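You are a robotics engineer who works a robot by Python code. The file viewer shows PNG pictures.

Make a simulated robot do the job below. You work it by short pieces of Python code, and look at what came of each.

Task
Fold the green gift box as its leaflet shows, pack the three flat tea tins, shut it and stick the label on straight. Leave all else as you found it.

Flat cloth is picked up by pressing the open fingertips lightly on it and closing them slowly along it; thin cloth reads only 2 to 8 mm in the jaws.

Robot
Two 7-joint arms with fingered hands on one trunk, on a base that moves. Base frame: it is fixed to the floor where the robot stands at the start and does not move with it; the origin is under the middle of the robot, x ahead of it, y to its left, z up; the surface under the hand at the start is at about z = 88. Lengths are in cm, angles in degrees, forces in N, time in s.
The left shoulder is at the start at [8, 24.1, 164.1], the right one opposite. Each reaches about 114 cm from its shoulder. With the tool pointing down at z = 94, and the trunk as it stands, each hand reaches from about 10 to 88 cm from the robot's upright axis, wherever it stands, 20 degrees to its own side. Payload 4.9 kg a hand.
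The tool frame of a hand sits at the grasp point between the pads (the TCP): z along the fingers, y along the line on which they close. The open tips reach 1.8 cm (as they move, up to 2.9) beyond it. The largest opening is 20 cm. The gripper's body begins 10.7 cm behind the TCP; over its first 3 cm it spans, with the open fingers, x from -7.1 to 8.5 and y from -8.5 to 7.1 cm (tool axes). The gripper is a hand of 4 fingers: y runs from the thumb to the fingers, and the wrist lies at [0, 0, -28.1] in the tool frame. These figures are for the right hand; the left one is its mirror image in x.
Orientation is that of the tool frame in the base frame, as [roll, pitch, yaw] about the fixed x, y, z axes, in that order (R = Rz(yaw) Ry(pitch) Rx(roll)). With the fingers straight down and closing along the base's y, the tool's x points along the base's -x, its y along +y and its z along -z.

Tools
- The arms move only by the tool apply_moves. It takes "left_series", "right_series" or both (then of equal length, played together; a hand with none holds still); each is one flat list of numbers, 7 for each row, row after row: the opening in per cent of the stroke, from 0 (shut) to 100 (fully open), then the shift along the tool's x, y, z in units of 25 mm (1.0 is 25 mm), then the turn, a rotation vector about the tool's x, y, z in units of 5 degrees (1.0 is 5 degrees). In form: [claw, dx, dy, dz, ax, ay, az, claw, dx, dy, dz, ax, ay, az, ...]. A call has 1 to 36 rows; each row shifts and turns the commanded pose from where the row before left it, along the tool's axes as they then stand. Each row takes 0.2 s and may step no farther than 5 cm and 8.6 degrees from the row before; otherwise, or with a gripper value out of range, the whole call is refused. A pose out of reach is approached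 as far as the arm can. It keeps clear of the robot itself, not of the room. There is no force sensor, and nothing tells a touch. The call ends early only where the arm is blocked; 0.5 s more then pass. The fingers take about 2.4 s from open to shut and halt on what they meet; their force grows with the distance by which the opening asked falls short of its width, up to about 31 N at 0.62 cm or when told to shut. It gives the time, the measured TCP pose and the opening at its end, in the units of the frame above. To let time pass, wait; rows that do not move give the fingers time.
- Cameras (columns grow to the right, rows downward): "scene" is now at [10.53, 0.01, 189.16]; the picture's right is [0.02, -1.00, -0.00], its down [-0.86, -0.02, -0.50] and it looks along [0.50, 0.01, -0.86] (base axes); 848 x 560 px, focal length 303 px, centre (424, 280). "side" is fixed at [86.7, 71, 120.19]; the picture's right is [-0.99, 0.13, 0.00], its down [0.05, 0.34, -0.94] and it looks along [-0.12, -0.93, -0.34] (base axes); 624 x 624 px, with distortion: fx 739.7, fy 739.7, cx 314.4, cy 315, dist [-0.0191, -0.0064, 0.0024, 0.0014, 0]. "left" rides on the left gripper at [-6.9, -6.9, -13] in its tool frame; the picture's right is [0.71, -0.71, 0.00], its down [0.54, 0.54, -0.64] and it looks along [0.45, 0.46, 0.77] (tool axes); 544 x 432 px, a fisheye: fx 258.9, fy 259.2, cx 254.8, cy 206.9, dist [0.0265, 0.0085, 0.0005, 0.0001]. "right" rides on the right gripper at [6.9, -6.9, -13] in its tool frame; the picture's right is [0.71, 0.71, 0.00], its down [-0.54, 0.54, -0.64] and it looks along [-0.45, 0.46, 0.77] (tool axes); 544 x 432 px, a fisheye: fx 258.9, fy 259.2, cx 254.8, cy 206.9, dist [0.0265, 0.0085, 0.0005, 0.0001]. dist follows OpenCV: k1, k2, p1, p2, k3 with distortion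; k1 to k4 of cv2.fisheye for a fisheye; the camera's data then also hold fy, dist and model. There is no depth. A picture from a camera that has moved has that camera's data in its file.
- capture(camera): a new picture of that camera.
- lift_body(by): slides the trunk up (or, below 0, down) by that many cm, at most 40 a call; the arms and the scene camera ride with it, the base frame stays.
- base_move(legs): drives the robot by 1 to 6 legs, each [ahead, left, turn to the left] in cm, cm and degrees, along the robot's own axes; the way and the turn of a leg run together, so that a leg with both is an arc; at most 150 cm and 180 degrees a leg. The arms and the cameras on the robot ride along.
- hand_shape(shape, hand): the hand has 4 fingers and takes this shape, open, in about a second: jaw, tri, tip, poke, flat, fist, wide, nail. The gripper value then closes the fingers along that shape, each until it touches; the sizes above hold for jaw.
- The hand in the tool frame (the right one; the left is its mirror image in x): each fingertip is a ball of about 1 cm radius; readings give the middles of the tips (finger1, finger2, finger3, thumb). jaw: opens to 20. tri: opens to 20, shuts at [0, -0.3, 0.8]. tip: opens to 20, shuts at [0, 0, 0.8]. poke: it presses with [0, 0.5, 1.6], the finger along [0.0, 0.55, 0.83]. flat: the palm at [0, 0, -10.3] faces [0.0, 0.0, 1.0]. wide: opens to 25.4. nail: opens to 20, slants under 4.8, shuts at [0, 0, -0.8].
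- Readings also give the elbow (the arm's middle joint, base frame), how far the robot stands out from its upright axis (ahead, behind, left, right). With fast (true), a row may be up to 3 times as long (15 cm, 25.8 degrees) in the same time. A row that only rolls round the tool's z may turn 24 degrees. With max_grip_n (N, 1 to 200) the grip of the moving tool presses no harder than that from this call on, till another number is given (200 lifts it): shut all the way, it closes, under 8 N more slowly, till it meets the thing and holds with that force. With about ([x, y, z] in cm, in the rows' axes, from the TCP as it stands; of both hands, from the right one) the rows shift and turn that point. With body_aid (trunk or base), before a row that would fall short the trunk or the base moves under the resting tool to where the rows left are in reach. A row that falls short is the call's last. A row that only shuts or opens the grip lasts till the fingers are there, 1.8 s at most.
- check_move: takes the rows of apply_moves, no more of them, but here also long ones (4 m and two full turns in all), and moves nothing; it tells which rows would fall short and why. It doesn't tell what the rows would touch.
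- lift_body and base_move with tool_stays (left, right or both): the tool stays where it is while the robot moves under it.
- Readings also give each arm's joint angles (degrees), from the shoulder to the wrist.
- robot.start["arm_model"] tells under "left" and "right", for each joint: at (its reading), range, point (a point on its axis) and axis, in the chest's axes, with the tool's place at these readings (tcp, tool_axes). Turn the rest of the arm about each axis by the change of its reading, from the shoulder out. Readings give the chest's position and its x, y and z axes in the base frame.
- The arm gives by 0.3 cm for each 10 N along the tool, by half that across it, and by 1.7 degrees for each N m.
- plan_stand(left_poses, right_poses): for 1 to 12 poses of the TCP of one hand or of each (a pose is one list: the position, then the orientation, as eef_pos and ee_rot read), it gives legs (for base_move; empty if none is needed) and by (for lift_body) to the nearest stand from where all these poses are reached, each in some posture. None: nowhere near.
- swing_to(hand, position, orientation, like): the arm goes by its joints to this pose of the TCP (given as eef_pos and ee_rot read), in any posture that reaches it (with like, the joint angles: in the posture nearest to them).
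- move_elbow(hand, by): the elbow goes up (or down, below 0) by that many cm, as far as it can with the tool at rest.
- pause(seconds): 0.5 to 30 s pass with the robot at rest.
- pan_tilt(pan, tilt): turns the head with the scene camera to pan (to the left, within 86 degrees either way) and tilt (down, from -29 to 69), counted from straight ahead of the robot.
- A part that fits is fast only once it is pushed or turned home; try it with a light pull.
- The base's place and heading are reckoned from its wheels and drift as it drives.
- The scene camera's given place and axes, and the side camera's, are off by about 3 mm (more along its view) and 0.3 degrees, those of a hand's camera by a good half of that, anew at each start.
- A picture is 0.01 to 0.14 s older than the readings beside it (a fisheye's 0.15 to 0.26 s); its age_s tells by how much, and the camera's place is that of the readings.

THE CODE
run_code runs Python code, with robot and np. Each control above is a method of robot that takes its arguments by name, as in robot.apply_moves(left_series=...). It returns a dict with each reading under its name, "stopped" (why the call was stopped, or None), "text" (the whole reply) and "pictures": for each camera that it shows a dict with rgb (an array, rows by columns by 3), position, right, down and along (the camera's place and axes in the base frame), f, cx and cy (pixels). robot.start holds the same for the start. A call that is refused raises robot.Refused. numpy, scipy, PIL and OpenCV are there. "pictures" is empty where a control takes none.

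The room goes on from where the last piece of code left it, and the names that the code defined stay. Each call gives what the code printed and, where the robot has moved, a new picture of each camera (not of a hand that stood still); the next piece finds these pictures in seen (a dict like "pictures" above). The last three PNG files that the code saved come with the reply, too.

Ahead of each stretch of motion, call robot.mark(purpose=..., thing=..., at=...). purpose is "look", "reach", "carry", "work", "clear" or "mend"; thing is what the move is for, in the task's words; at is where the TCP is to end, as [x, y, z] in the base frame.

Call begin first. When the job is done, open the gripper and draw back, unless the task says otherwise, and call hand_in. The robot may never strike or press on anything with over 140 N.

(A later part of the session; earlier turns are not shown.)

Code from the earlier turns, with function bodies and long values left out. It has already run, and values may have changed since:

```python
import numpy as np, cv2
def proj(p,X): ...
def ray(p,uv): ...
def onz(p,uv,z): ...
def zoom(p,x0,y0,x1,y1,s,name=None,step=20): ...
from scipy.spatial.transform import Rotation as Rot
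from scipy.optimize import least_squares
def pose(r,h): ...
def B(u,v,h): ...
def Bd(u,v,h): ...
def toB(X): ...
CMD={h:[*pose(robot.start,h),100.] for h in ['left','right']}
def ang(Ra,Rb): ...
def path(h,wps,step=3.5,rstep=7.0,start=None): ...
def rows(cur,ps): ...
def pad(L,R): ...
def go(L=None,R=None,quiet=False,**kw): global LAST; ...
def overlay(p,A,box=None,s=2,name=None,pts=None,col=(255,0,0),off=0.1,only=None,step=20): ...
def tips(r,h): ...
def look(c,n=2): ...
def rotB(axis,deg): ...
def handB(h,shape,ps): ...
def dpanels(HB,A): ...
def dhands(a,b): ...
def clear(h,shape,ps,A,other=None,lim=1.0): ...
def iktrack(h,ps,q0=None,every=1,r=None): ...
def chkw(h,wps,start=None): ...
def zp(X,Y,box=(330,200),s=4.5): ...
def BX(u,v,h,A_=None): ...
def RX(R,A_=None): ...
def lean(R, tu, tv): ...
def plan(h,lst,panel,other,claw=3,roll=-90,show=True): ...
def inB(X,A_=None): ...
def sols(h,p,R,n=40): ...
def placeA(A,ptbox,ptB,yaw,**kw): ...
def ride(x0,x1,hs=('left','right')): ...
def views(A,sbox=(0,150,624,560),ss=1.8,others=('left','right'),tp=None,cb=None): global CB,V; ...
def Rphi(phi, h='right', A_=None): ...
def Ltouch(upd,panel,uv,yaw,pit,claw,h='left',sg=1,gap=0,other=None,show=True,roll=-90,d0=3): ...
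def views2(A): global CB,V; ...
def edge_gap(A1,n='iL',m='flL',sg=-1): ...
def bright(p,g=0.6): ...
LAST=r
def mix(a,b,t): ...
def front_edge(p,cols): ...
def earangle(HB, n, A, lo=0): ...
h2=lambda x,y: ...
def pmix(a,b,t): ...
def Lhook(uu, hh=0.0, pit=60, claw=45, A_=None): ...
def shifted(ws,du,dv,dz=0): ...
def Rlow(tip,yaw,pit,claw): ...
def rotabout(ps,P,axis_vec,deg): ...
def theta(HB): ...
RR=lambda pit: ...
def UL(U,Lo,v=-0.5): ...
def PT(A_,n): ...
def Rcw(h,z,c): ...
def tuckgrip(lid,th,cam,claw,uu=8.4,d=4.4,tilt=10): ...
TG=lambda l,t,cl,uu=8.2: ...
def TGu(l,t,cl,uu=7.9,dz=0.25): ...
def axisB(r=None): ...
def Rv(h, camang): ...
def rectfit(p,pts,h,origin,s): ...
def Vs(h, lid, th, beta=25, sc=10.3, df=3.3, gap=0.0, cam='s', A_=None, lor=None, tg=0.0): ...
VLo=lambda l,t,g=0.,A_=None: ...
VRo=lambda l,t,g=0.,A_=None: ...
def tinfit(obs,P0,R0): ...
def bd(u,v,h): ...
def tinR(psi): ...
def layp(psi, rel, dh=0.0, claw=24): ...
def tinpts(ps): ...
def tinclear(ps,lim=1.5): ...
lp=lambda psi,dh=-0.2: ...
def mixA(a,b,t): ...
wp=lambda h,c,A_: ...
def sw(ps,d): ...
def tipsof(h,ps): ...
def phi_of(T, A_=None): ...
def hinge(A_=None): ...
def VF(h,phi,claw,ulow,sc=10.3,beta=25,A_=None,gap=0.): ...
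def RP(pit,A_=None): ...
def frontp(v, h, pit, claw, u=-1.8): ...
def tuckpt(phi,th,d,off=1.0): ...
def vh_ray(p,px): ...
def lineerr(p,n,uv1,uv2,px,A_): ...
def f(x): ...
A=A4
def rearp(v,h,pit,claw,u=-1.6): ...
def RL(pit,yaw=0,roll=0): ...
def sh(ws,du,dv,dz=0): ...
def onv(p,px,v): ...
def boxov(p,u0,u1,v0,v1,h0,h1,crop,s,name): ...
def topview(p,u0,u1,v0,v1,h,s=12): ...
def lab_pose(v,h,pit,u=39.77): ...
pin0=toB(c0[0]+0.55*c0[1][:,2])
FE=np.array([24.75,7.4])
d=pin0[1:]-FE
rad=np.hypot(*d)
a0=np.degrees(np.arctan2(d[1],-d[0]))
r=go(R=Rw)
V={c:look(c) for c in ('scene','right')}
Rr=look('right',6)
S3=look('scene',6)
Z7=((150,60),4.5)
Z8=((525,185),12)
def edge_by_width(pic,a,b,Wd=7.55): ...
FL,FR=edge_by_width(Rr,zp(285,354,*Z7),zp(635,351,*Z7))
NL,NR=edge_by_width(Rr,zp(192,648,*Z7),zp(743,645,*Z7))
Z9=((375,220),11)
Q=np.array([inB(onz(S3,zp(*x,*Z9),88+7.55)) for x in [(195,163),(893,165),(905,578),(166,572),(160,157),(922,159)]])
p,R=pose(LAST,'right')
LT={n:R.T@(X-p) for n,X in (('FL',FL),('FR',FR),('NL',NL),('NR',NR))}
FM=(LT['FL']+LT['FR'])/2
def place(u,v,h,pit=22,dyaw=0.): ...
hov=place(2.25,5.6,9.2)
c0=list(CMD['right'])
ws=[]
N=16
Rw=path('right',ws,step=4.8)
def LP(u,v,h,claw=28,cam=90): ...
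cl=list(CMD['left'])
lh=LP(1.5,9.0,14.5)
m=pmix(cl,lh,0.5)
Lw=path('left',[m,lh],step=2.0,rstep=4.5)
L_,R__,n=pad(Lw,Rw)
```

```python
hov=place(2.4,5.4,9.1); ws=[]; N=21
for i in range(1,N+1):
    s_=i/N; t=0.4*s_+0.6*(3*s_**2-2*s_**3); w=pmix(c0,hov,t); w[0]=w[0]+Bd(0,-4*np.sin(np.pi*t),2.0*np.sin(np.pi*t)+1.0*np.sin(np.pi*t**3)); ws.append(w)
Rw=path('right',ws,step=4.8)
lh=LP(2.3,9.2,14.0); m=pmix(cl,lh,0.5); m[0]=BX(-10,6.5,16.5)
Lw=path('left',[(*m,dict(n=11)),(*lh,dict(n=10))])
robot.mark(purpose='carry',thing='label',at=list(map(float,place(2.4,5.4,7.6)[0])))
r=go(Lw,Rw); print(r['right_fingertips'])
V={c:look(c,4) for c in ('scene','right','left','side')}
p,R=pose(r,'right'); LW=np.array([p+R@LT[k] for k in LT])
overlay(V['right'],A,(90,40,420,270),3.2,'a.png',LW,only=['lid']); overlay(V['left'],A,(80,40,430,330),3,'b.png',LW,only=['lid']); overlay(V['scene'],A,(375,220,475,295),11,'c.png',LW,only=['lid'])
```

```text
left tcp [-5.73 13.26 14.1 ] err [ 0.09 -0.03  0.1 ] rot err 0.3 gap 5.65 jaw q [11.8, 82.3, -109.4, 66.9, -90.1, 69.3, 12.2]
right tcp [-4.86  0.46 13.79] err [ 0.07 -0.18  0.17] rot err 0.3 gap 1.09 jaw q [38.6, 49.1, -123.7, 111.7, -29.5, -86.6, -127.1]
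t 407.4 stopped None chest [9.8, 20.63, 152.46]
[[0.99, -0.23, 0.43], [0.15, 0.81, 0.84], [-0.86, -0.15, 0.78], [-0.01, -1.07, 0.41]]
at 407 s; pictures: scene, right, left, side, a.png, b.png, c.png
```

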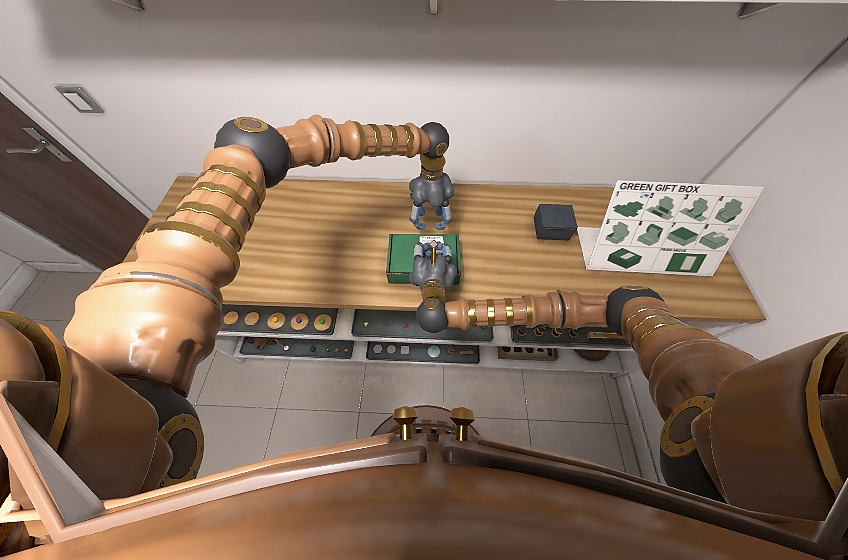

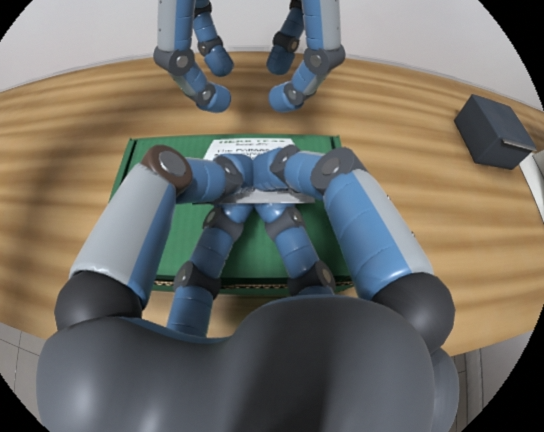

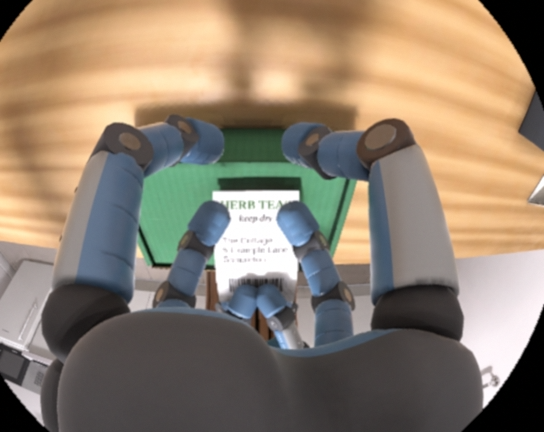

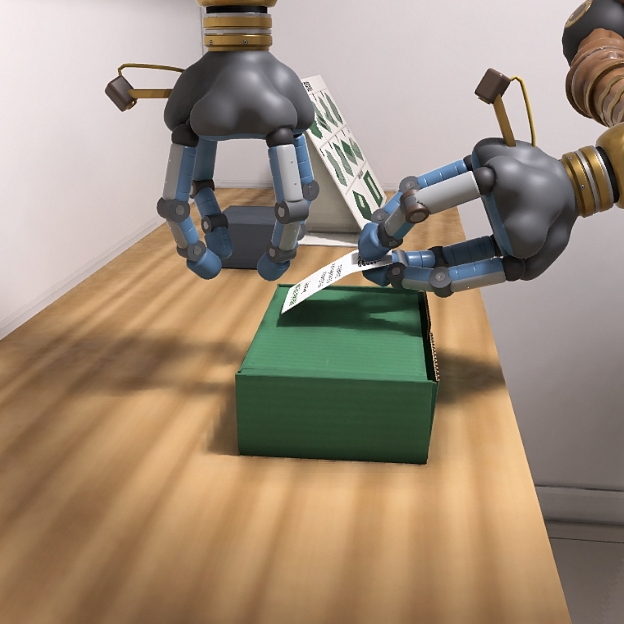

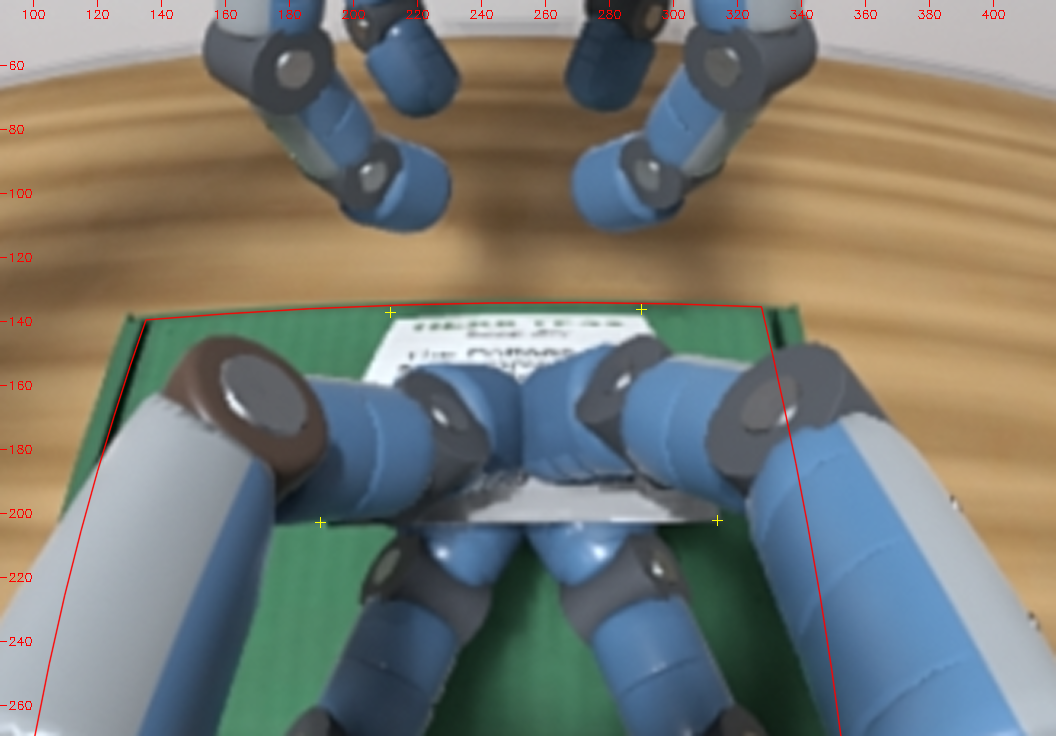

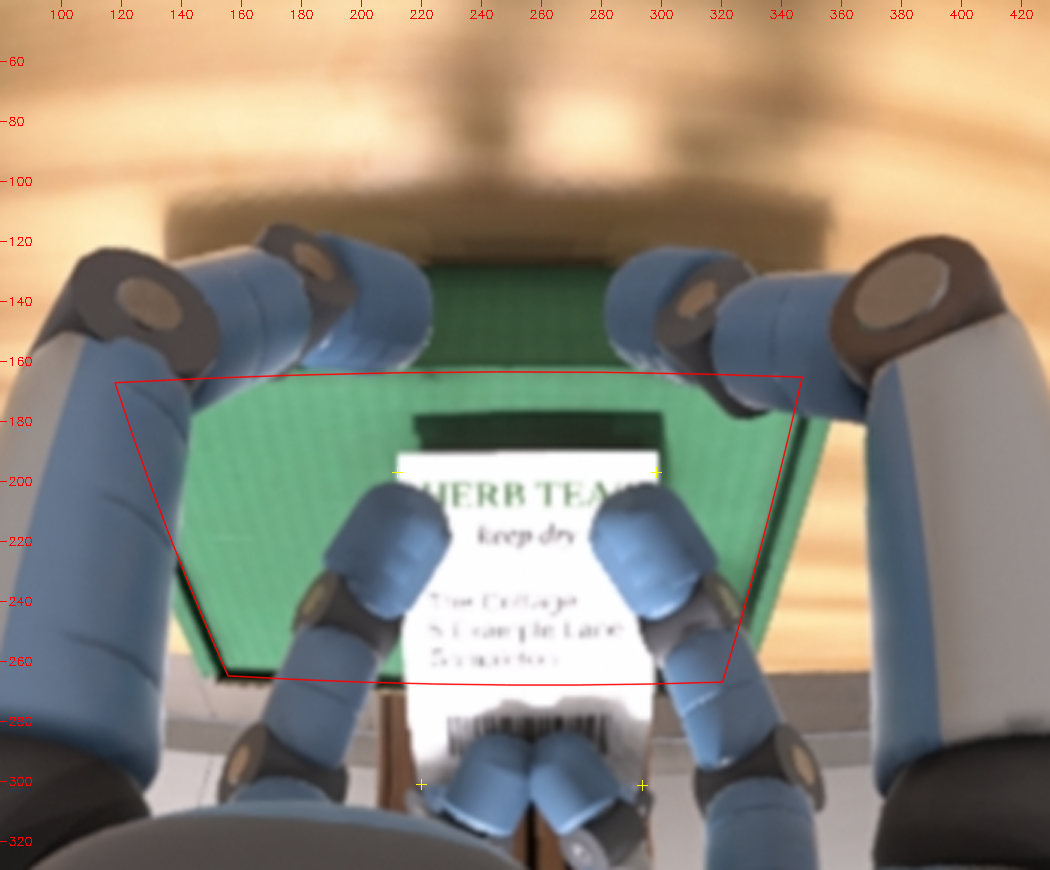

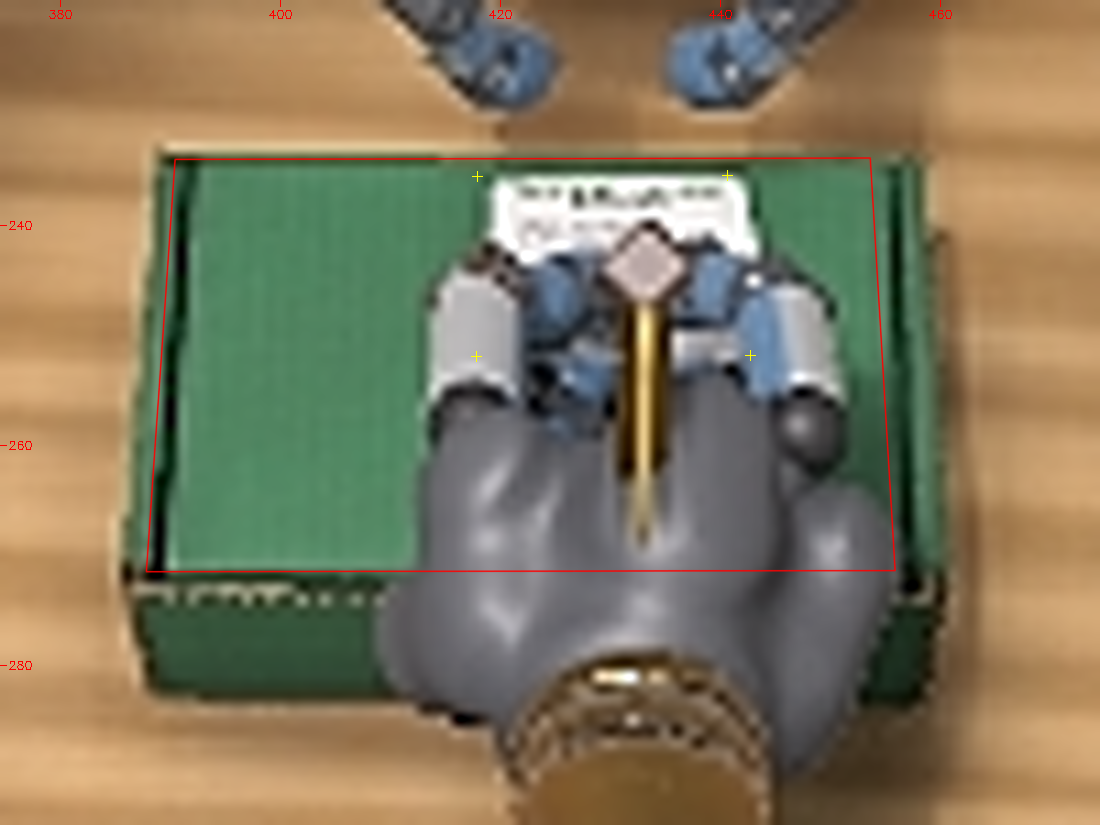

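```python
zoom(V['side'],225,240,455,400,5,'a.png',10); zoom(V['left'],125,150,365,280,5,'b.png',10); zoom(V['right'],115,120,355,215,5,'c.png',10)
```

```text
at 407 s; pictures: a.png, b.png, c.png
```

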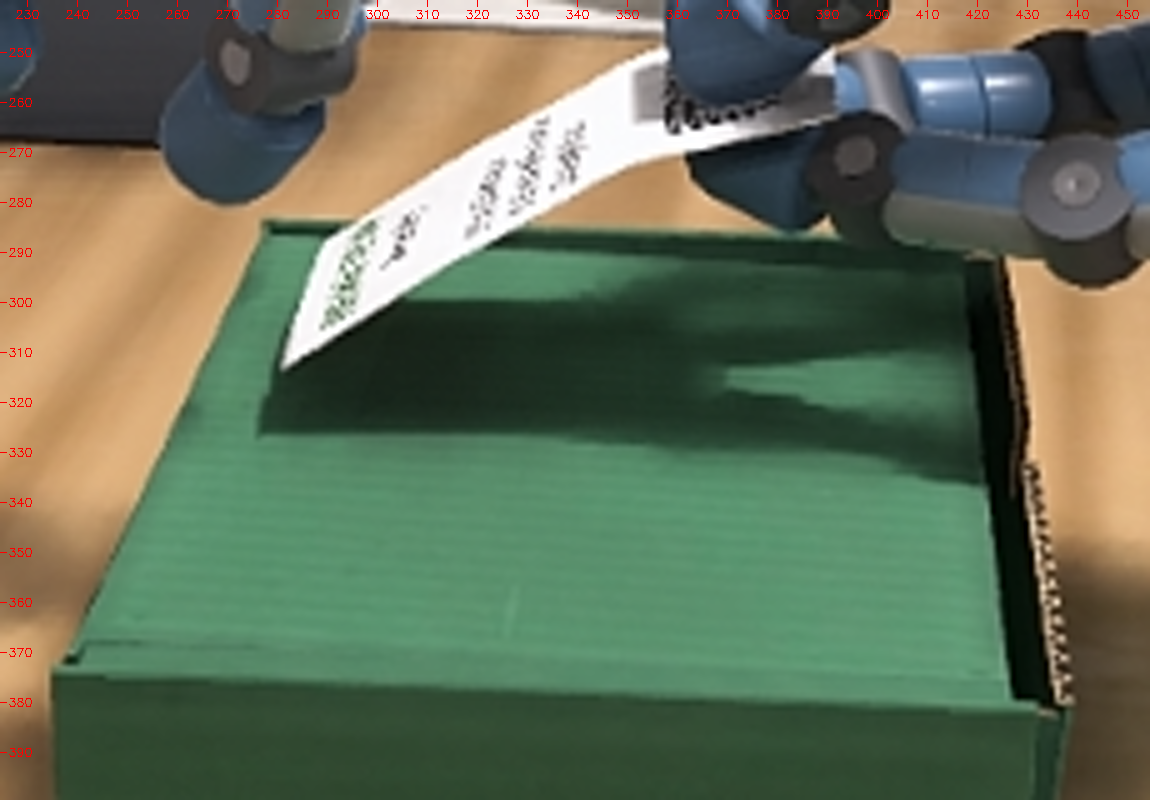

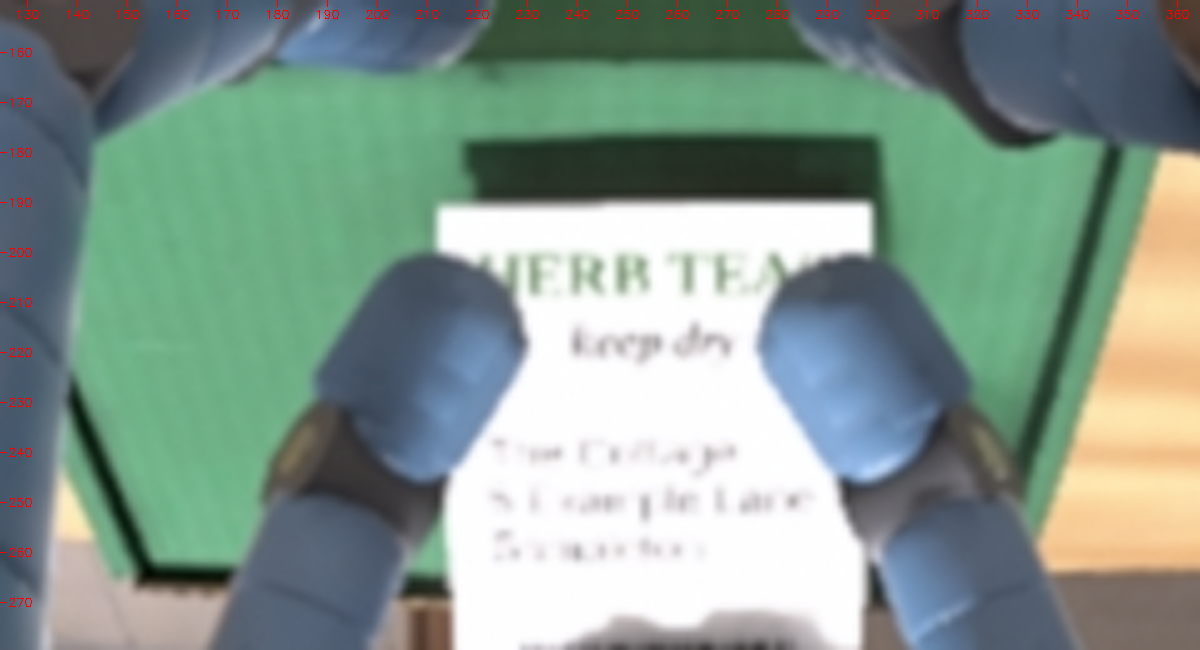

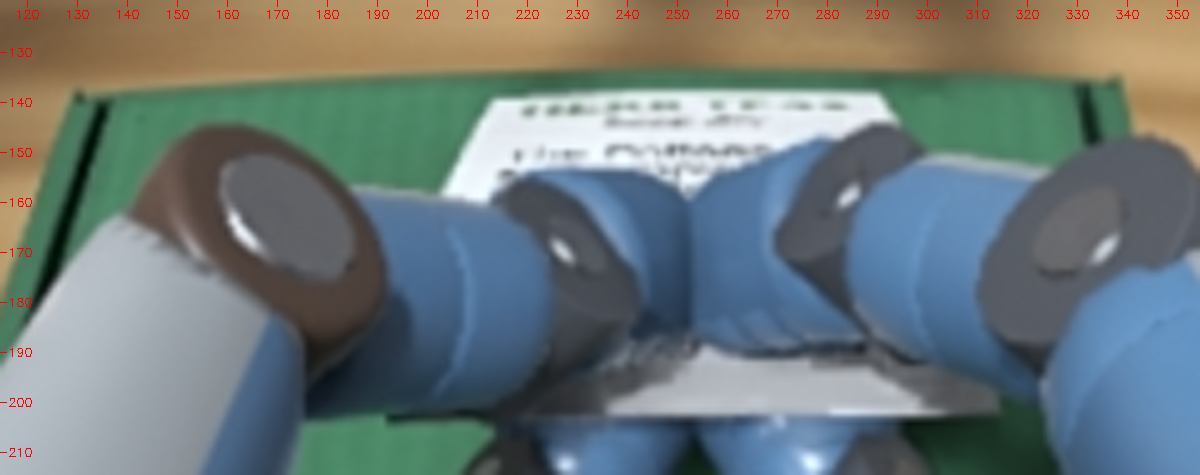

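```python
ZS,ZL,ZR=((225,240),5),((125,150),5),((115,120),5)
cams=['side','left','right','scene']
lidc={'RL':(-10.8,7.5,0),'RR':(10.8,7.5,0),'FR_':(10.8,-7.5,0),'FL_':(-10.8,-7.5,0)}
pts=[('side','RL',zp(80,645,*ZS)),('side','RR',zp(268,234,*ZS)),('side','FR_',zp(966,270,*ZS)),('side','FL_',zp(1006,678,*ZS)),('side','FL',zp(281,371,*ZS)),('side','FR',zp(324,241,*ZS)),
 ('left','FL_',zp(150,566,*ZL)),('left','FL',zp(437,205,*ZL)),('left','FR',zp(873,202,*ZL)),
 ('right','RL',zp(112,97,*ZR)),('right','RR',zp(1078,84,*ZR)),('right','FL',zp(492,99,*ZR)),('right','FR',zp(879,93,*ZR)),
 ('scene','RL',zp(195,160,*Z9)),('scene','RR',zp(890,161,*Z9)),('scene','FR_',zp(905,578,*Z9)),('scene','FL_',zp(166,572,*Z9)),('scene','FL',zp(493,178,*Z9)),('scene','FR',zp(745,178,*Z9))]
lns=[('left','RL','RR',zp(620,61,*ZL)),('left','RL','RR',zp(260,70,*ZL)),('left','RR','FR_',zp(1107,150,*ZL)),('left','RR','FR_',zp(1017,440,*ZL)),('left','RL','FL_',zp(78,385,*ZL)),('left','FL_','FR_',zp(400,568,*ZL))]
def bundle(pts,lns,x0extra,extra,pics):
    def unpack(x):
        Lp_=x[:3]; Rl_=Rot.from_rotvec(x[3:6]*0.01).as_matrix(); C={c:x[6+6*i:12+6*i] for i,c in enumerate(cams)}; e=x[6+6*len(cams):]
        P=dict((k,np.array(v,float)) for k,v in lidc.items()); P.update(extra(e)); return Lp_,Rl_,C,P
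    def pr(c,Q,Lp_,Rl_,C):
        Q=np.atleast_2d(Q)@Rl_.T+Lp_+[0,-0.05,7.55]; X=np.array([BX(*q) for q in Q]); o=pics[c]['position']
        X=o+(X-o-C[c][:3])@Rot.from_rotvec(C[c][3:]*0.01).as_matrix(); return proj(pics[c],X)
    def f(x):
        Lp_,Rl_,C,P=unpack(x); res=[]
        for c,k,px in pts: res+=list(pr(c,P[k],Lp_,Rl_,C)[0]-px)
        for c,a,b,px in lns:
            q=pr(c,np.linspace(P[a],P[b],12),Lp_,Rl_,C); i=np.argmin(np.linalg.norm((q[1:]+q[:-1])/2-px,axis=1)); d=q[i+1]-q[i]; d/=np.linalg.norm(d); res.append(d[0]*(px-q[i])[1]-d[1]*(px-q[i])[0])
        res=np.array(res)/0.5
        pri=[np.r_[C[c][:3]/(0.8 if c=='side' else 0.35),C[c][3:]/0.6] for c in cams]
        return np.r_[res,np.concatenate(pri),x[2]/0.15,x[3]/2,x[4]/0.3]
    s=least_squares(f,np.r_[np.zeros(6+6*len(cams)),x0extra]); print('res px',(s.fun[:2*len(pts)+len(lns)]*0.5).round(1))
    cov=np.linalg.inv(s.jac.T@s.jac); return s.x,np.sqrt(np.diag(cov)),unpack(s.x)
def extra(e):
    u,v,h,yaw,roll,w=e; d=w/2*np.array([np.cos(np.radians(yaw)),np.sin(np.radians(yaw)),np.radians(roll)]); c=np.array([u,v,h]); return {'FL':c-d,'FR':c+d}
x,sd,U=bundle(pts,lns,[2,5.5,1.4,0,0,7.55],extra,V)
print('lid in A',x[:3].round(2),np.degrees(x[3:6]*0.01).round(2)); print('far edge u,v,h,yaw,roll,w',x[-6:].round(2),sd[-6:].round(2)); print({c:v.round(2).tolist() for c,v in U[2].items()})
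# label's left side edge profile from the side camera
Lp_,Rl_,C,P=U
def tolid(X): return (inB(X)-Lp_-[0,-0.05,7.55])@Rl_
for px in [(281,371),(447,268),(640,164),(838,125)]:
    d=Rot.from_rotvec(C['side'][3:]*0.01).as_matrix()@ray(V['side'],zp(*px,*ZS)); o=V['side']['position']+C['side'][:3]; a=tolid(o); e=tolid(o+d)-a; print((a+e*(P['FL'][0]-a[0])/e[0]).round(2))
print('pinch',tolid(tips(LAST,'right')).round(2))
```

```text
res px [-0.1 -1.   0.4  1.  -0.5 -1.1  0.2  1.1 -0.1 -0.3  0.2  0.2  0.4 -0.7
  0.1 -0.1 -0.1 -0.   0.  -0.1 -0.1  0.1 -0.2  0.2  0.2 -0.2  0.  -0.3
  0.1 -0.   0.5 -0.  -0.3  0.  -0.1  0.3 -0.2 -0.  -0.5  0.7 -0.7  0.6
 -0.1 -1.2]
lid in A [ 0.2  -0.03 -0.06] [ 0.82  0.07 -0.58]
far edge u,v,h,yaw,roll,w [2.3  5.59 1.48 1.3  0.33 7.63] [0.04 0.03 0.04 0.36 0.41 0.05]
{'side': [0.1, -0.55, -0.06, -0.32, -0.72, -0.28], 'left': [-0.02, 0.05, 0.02, -0.23, 1.01, 0.33], 'right': [0.04, -0.03, 0.17, 0.04, -0.12, -0.04], 'scene': [-0.04, 0.08, 0.13, 0.2, -0.15, 0.15]}
[-1.51  5.48  1.43]
[-1.51  2.41  3.55]
[-1.51 -1.05  5.65]
[-1.51 -4.55  6.5 ]
pinch [[ 3.22 -2.72  6.98]
 [ 3.36 -2.85  5.6 ]
 [ 1.96 -2.93  5.59]
 [ 1.91 -2.79  6.89]]
at 407 s; pictures: none, as the robot has not moved
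```

```python
c0=list(CMD['right']); p,R=pose(LAST,'right')
FEw=c0[0]+c0[1]@FM; upv=np.array([0,0,1.])
c1=rotabout(c0,FEw,upv,-1.2); c1[0]=c1[0]+bd(-0.29,0.06,0)
ub_=c1[1]@(LT['FR']-LT['FL']); ub_/=np.linalg.norm(ub_); vb_=np.cross(upv,ub_)
def lower(dv,dh,dp):
    pinw=c1[0]+0.6*c1[1][:,2]; w=rotabout(c1,pinw,ub_,-dp); w[0]=w[0]+dv*vb_+dh*upv; return w
Rw=[lower(0,-0.4,0),lower(0,-0.9,0),lower(0,-1.3,0),lower(0,-1.55,0),lower(-0.2,-2.1,1.5),lower(-0.38,-2.75,3.3),lower(-0.5,-3.35,5)]
print('pitch',np.degrees(np.arcsin(-Rw[-1][1][2,2])).round(1),clear('right','jaw',Rw[-1],A,None,1.5))
def LQ(u,v,h,claw=28): return [BX(u+0.2,v-0.08,h),rotB((0,0,1),-0.6)@RX(Rv('left',90)),claw]
Lw=path('left',[(*LQ(2.0,7.6,12.2),dict(n=7))])
robot.mark(purpose='carry',thing='label',at=list(map(float,Rw[-1][0])))
r=go(Lw,Rw); V={c:look(c,4) for c in ('scene','right','left','side')}
zoom(V['side'],225,240,455,400,5,'a.png',10); zoom(V['left'],125,150,365,280,5,'b.png',10); zoom(V['right'],105,70,355,215,4.6,'c.png',10)
```

```text
pitch 27.0  front:0.7(f2m@5.0,-16.7+) lid:0.3(f3d@0.6,27.5-) tuck:0.5(f3m@-0.6,28.4-)
left tcp [-5.76 11.66 12.22] err [0.11 0.06 0.02] rot err 0.3 gap 5.65 jaw q [12.7, 81.4, -110.7, 69.7, -91.6, 67.8, 14.0]
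right tcp [-5.42  0.02 10.4 ] err [-0.01 -0.19  0.09] rot err 0.2 gap 1.09 jaw q [38.0, 46.9, -122.2, 109.1, -25.1, -85.3, -128.2]
t 409.2 stopped None chest [9.8, 20.66, 152.51]
at 409 s; pictures: scene, right, left, side, a.png, b.png, c.png
```

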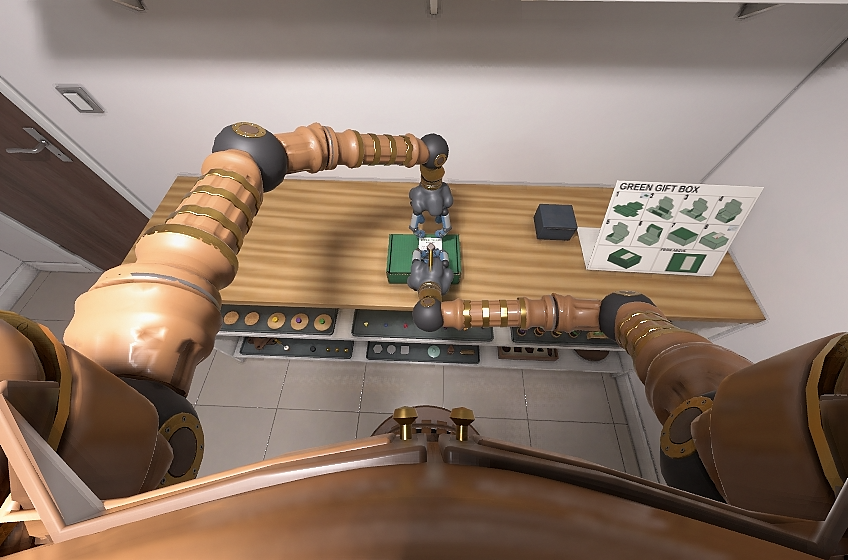

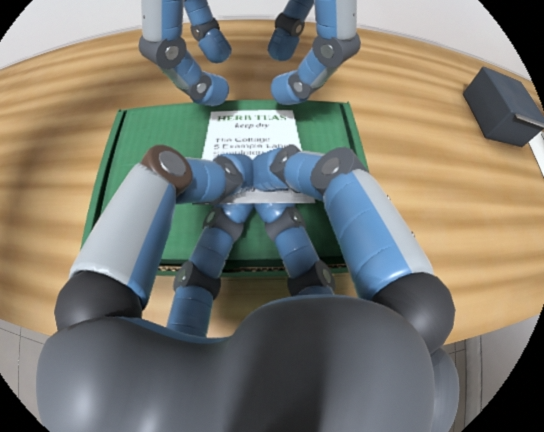

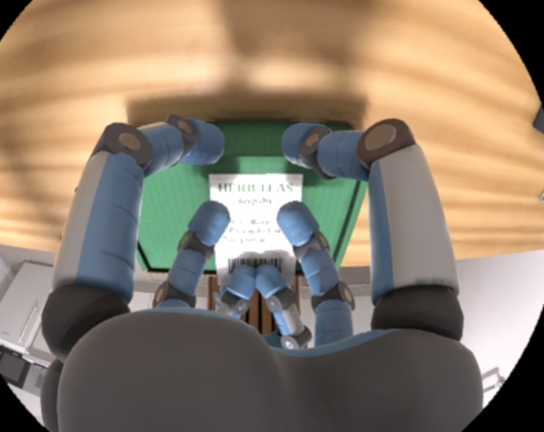

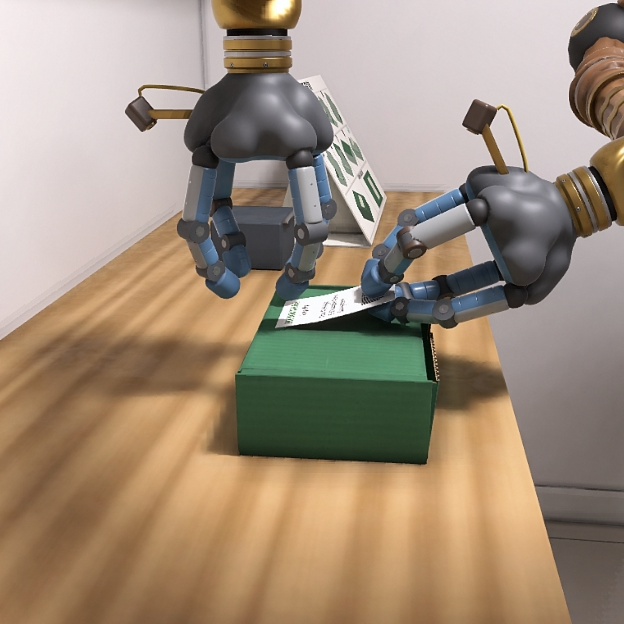

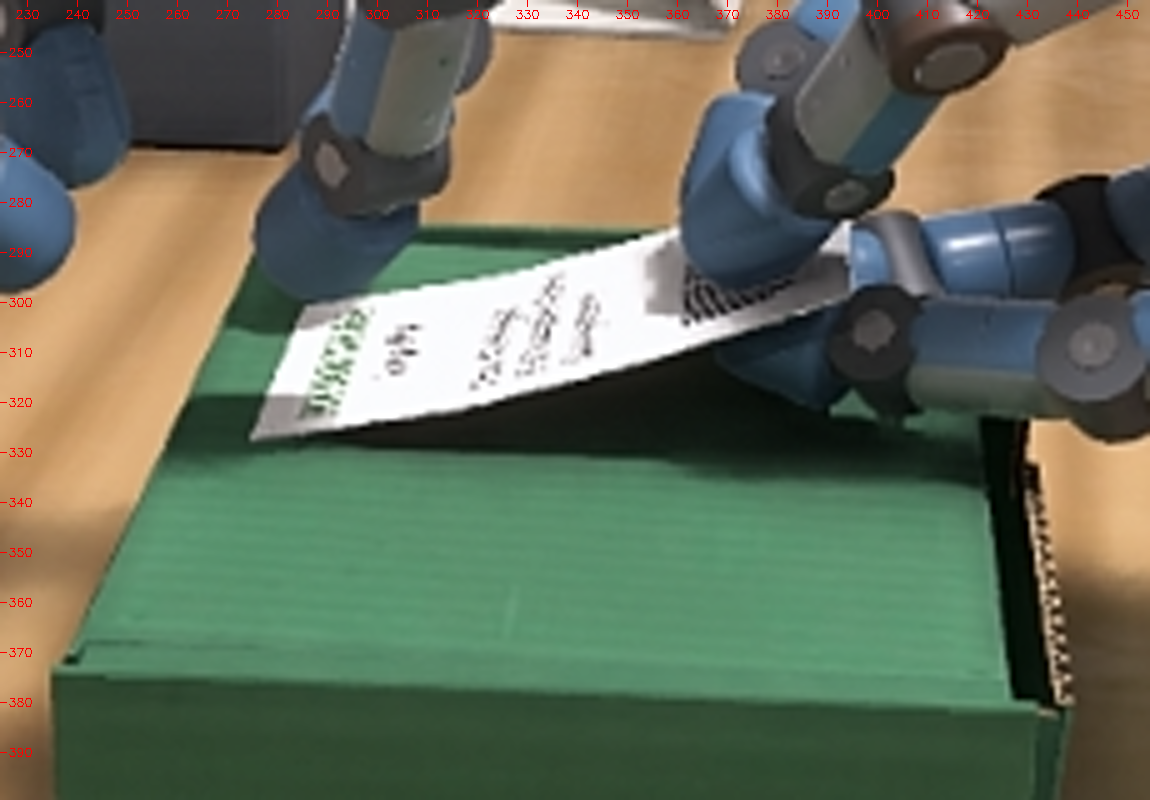

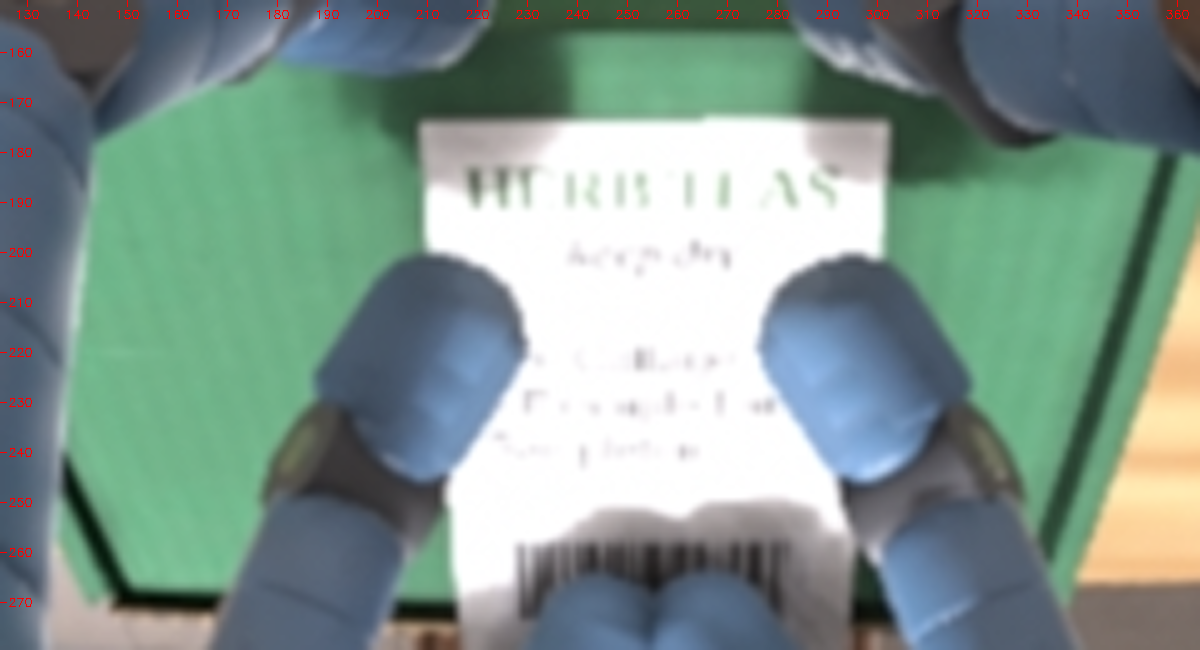

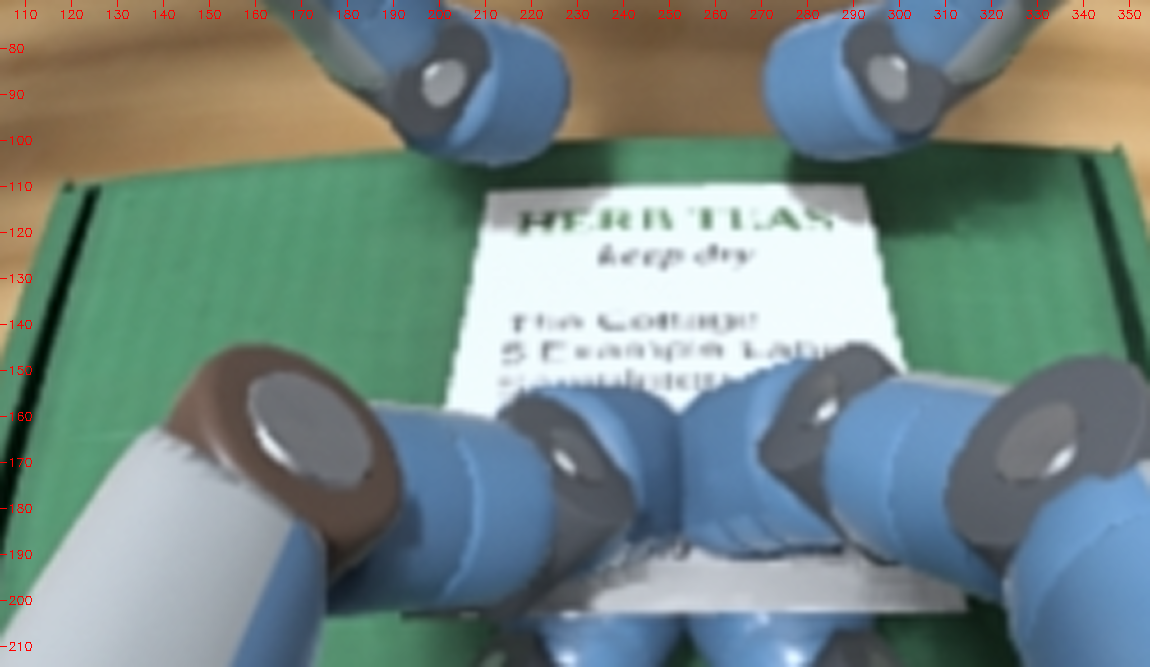

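```python
ZR2=((105,70),4.6); cams=['side','left','right']
pts=[('side','RL',zp(80,645,*ZS)),('side','RR',zp(268,234,*ZS)),('side','FR_',zp(966,270,*ZS)),('side','FL_',zp(1006,678,*ZS)),('side','FL',zp(250,439,*ZS)),('side','FR',zp(304,306,*ZS)),
 ('left','FL_',zp(130,592,*ZL)),('left','FL',zp(419,122,*ZL)),('left','FR',zp(891,120,*ZL)),
 ('right','RL',zp(101,186,*ZR2)),('right','RR',zp(1078,156,*ZR2)),('right','FL',zp(487,192,*ZR2)),('right','FR',zp(864,185,*ZR2))]
lns=[('left','RL','RR',zp(670,31,*ZL)),('left','RR','FR_',zp(1160,160,*ZL)),('left','RR','FR_',zp(1043,540,*ZL)),('left','RL','FL_',zp(75,470,*ZL)),('left','FL_','FR_',zp(400,595,*ZL))]
x,sd,U=bundle(pts,lns,[2,5.5,0,0,0,7.55],extra,V)
print('lid in A',x[:3].round(2),np.degrees(x[3:6]*0.01).round(2)); print('far edge u,v,h,yaw,roll,w',x[-6:].round(2),sd[-6:].round(2))
Lp_,Rl_,C,P=U
def rayl(c,px):
    d=Rot.from_rotvec(C[c][3:]*0.01).as_matrix()@ray(V[c],px); o=V[c]['position']+C[c][:3]; a=tolid(o); return a,tolid(o+d)-a
prof=[]
for px in [(250,439),(470,407),(650,355),(848,298)]:
    a,e=rayl('side',zp(*px,*ZS)); prof.append(a+e*(P['FL'][0]-a[0])/e[0]); print(prof[-1].round(2))
for px,h in (((402,617),None),((968,610),None)):
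    a,e=rayl('right',zp(*px,*ZR2)); print('near corner',(a+e*(prof[-1][2]-a[2])/e[2]).round(2))
print('pinch',tolid(tips(LAST,'right')).round(2)); print('left tips',tolid(tips(LAST,'left')).round(2))
```

```text
res px [-0.2 -0.7  0.3  1.3 -0.5 -1.1  0.2  1.   0.2 -0.3  0.1 -0.2  0.3 -0.6
  0.  -0.3 -0.  -0.1  0.1 -0.2  0.2 -0.2 -0.2  0.2 -0.   0.1 -0.1 -0.
 -0.2  0.1 -1.2]
lid in A [ 0.14  0.03 -0.04] [ 0.44  0.07 -0.39]
far edge u,v,h,yaw,roll,w [2.05 6.04 0.22 0.27 0.18 7.62] [0.04 0.03 0.04 0.35 0.41 0.05]
[-1.76  6.03  0.18]
[-1.76  1.94  0.98]
[-1.76 -1.34  2.12]
[-1.76 -4.88  3.35]
near corner [-1.72 -4.68  3.35]
near corner [ 5.92 -4.7   3.35]
pinch [[ 2.72 -3.24  3.49]
 [ 2.86 -3.49  2.12]
 [ 1.46 -3.54  2.12]
 [ 1.42 -3.29  3.4 ]]
left tips [[-0.47 10.3   3.87]
 [-0.58  4.98  3.9 ]
 [ 4.78  4.93  3.86]
 [ 4.8  10.3   3.76]]
at 409 s; pictures: none, as the robot has not moved
```

```python
cR=list(CMD['right']); cL=list(CMD['left'])
def mv(c,du,dv,dh,claw=None): return [c[0]+bd(du,dv,dh),c[1],c[2] if claw is None else claw]
Lw=[mv(cL,-0.03,-0.5,-0.8),mv(cL,-0.07,-0.9,-1.7),mv(cL,-0.07,-0.9,-2.4),mv(cL,-0.07,-0.9,-2.9),mv(cL,-0.07,-0.9,-3.2),mv(cL,-0.07,-0.9,-3.45)]
Rw=[mv(cR,-0.02,-0.15,0)]
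robot.mark(purpose='work',thing='label',at=list(map(float,Lw[-1][0])))
r=go(Lw,Rw); print(tolid(tips(r,'left')).round(2),r['left_fingertips'])
V={c:look(c,3) for c in ('right','left','side')}
zoom(V['side'],225,240,455,400,5,'a.png',10); zoom(V['left'],125,130,365,280,5,'b.png',10)
```

```text
left tcp [-5.86 10.61  9.29] err [ 0.05 -0.09  0.54] rot err 0.5 gap 5.76 jaw q [12.2, 79.2, -111.7, 68.1, -92.3, 66.3, 13.5]
right tcp [-5.35 -0.03 10.32] err [ 0.07 -0.08  0.01] rot err 0.2 gap 1.11 jaw q [38.0, 46.9, -122.2, 109.0, -25.0, -85.1, -128.1]
t 410.9 stopped None chest [9.59, 20.64, 152.59]
[[-0.6   9.23  0.92]
 [-0.67  3.89  1.02]
 [ 4.54  3.99  1.06]
 [ 4.68  9.21  0.82]] [[-3.71, -0.04, 0.77], [0.04, 3.77, 0.76], [3.63, -0.01, 0.7], [0.01, -3.78, 0.86]]
at 411 s; pictures: scene, left, side, a.png, b.png
```

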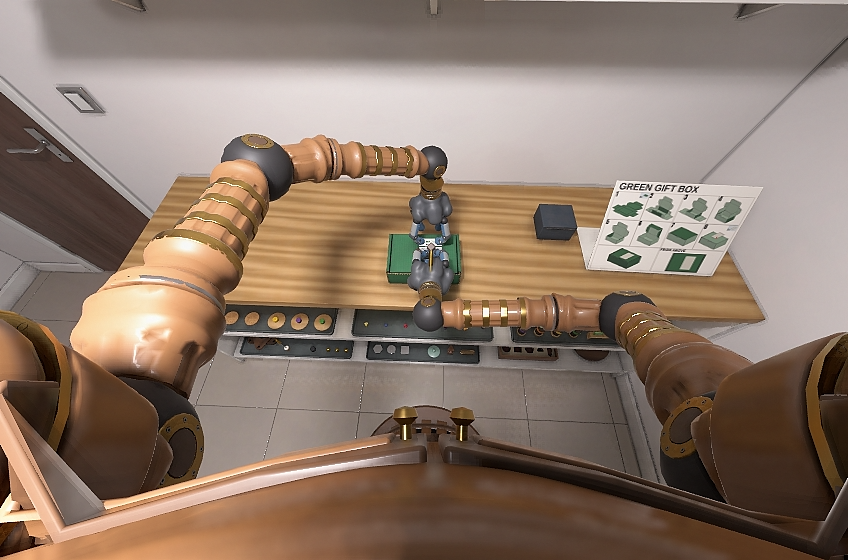

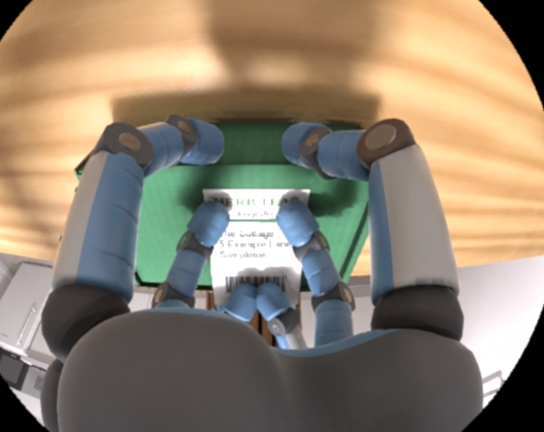

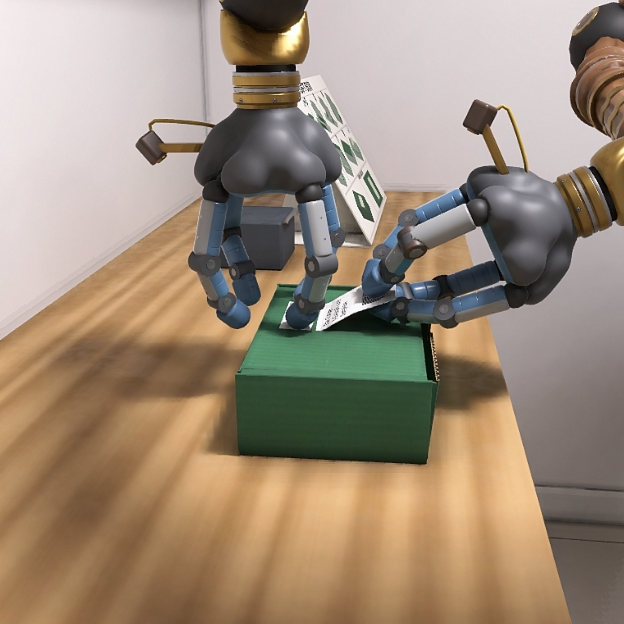

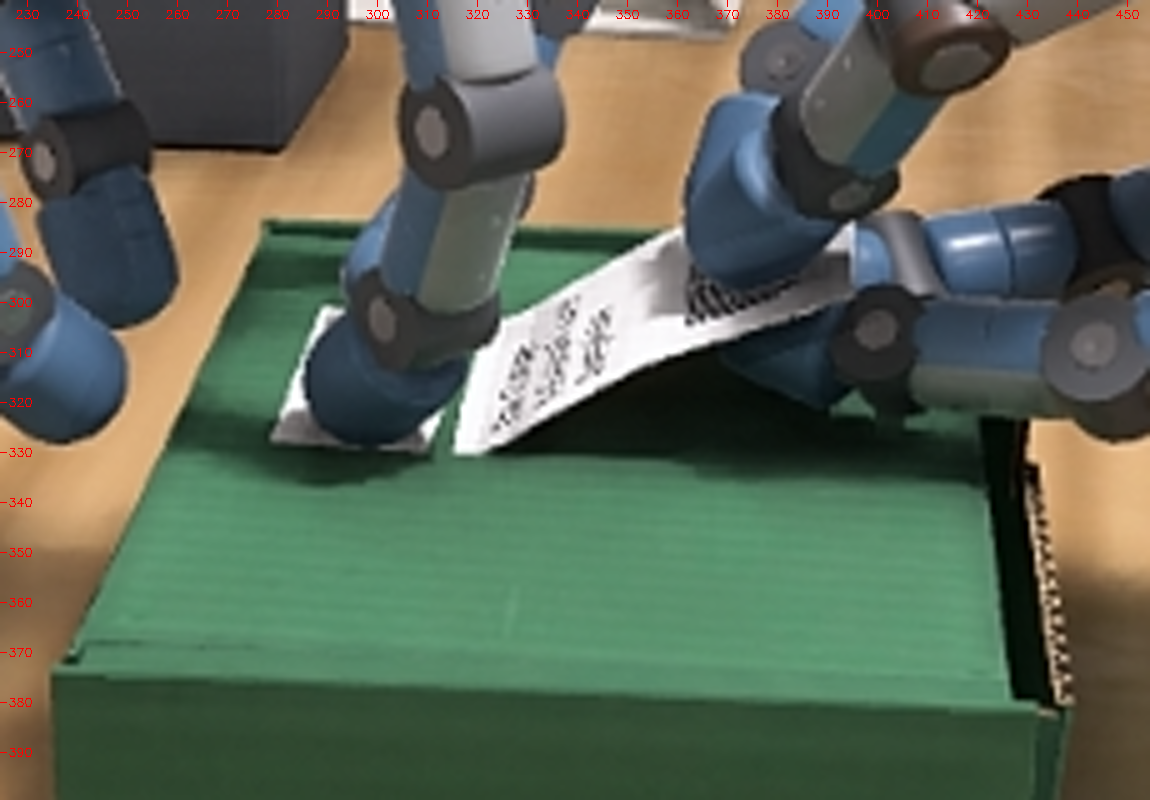

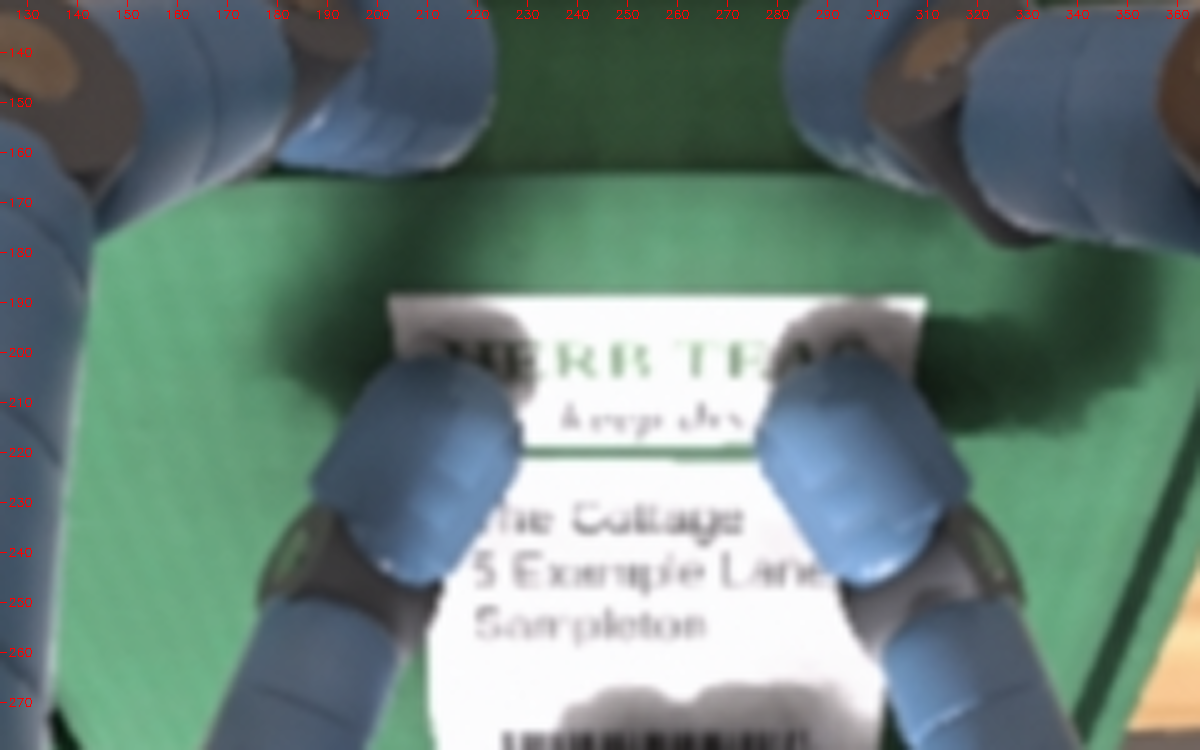

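```python
cR=list(CMD['right'])
Rw=[mv(cR,0,0.05,0.15,4),mv(cR,0,0.05,0.45,10),mv(cR,0,0.05,0.5,12),mv(cR,0,-0.8,0.6,12),mv(cR,0,-2.0,0.75,13),mv(cR,0,-3.5,1.0,14),mv(cR,0,-5.5,1.5,18),mv(cR,0.8,-8,2.5,26),mv(cR,2,-10,3.5,34)]
print([clear('right','jaw',w,A,None,0.4) for w in Rw]); print(chkw('right',Rw))
robot.mark(purpose='clear',thing='label',at=list(map(float,Rw[-1][0])))
r=go(R=Rw); print(tolid(tips(r,'left')).round(2))
V={c:look(c,3) for c in ('right','left','side')}
zoom(V['side'],225,240,455,400,5,'a.png',10); zoom(V['left'],125,150,365,310,5,'b.png',10)
```

```text
[' lid:0.3(f3d@0.5,27.7-)', ' lid:0.3(f3d@0.0,27.8-)', ' lid:0.2(f3d@-0.1,27.9-)', ' lid:0.3(f3d@-0.1,28.8-)', '', '', '', '', '']
every row is in reach
right tcp [ -2.94 -10.01  13.73] err [ 0.16 -0.14 -0.08] rot err 0.3 gap 6.85 jaw q [43.9, 47.5, -133.0, 123.1, -29.9, -96.5, -128.2]
t 413.9 stopped None chest [9.56, 20.58, 152.5]
[[-0.69  9.38  1.06]
 [-0.72  4.09  1.14]
 [ 4.5   4.12  1.15]
 [ 4.58  9.37  0.97]]
at 414 s; pictures: scene, right, side, a.png, b.png
```

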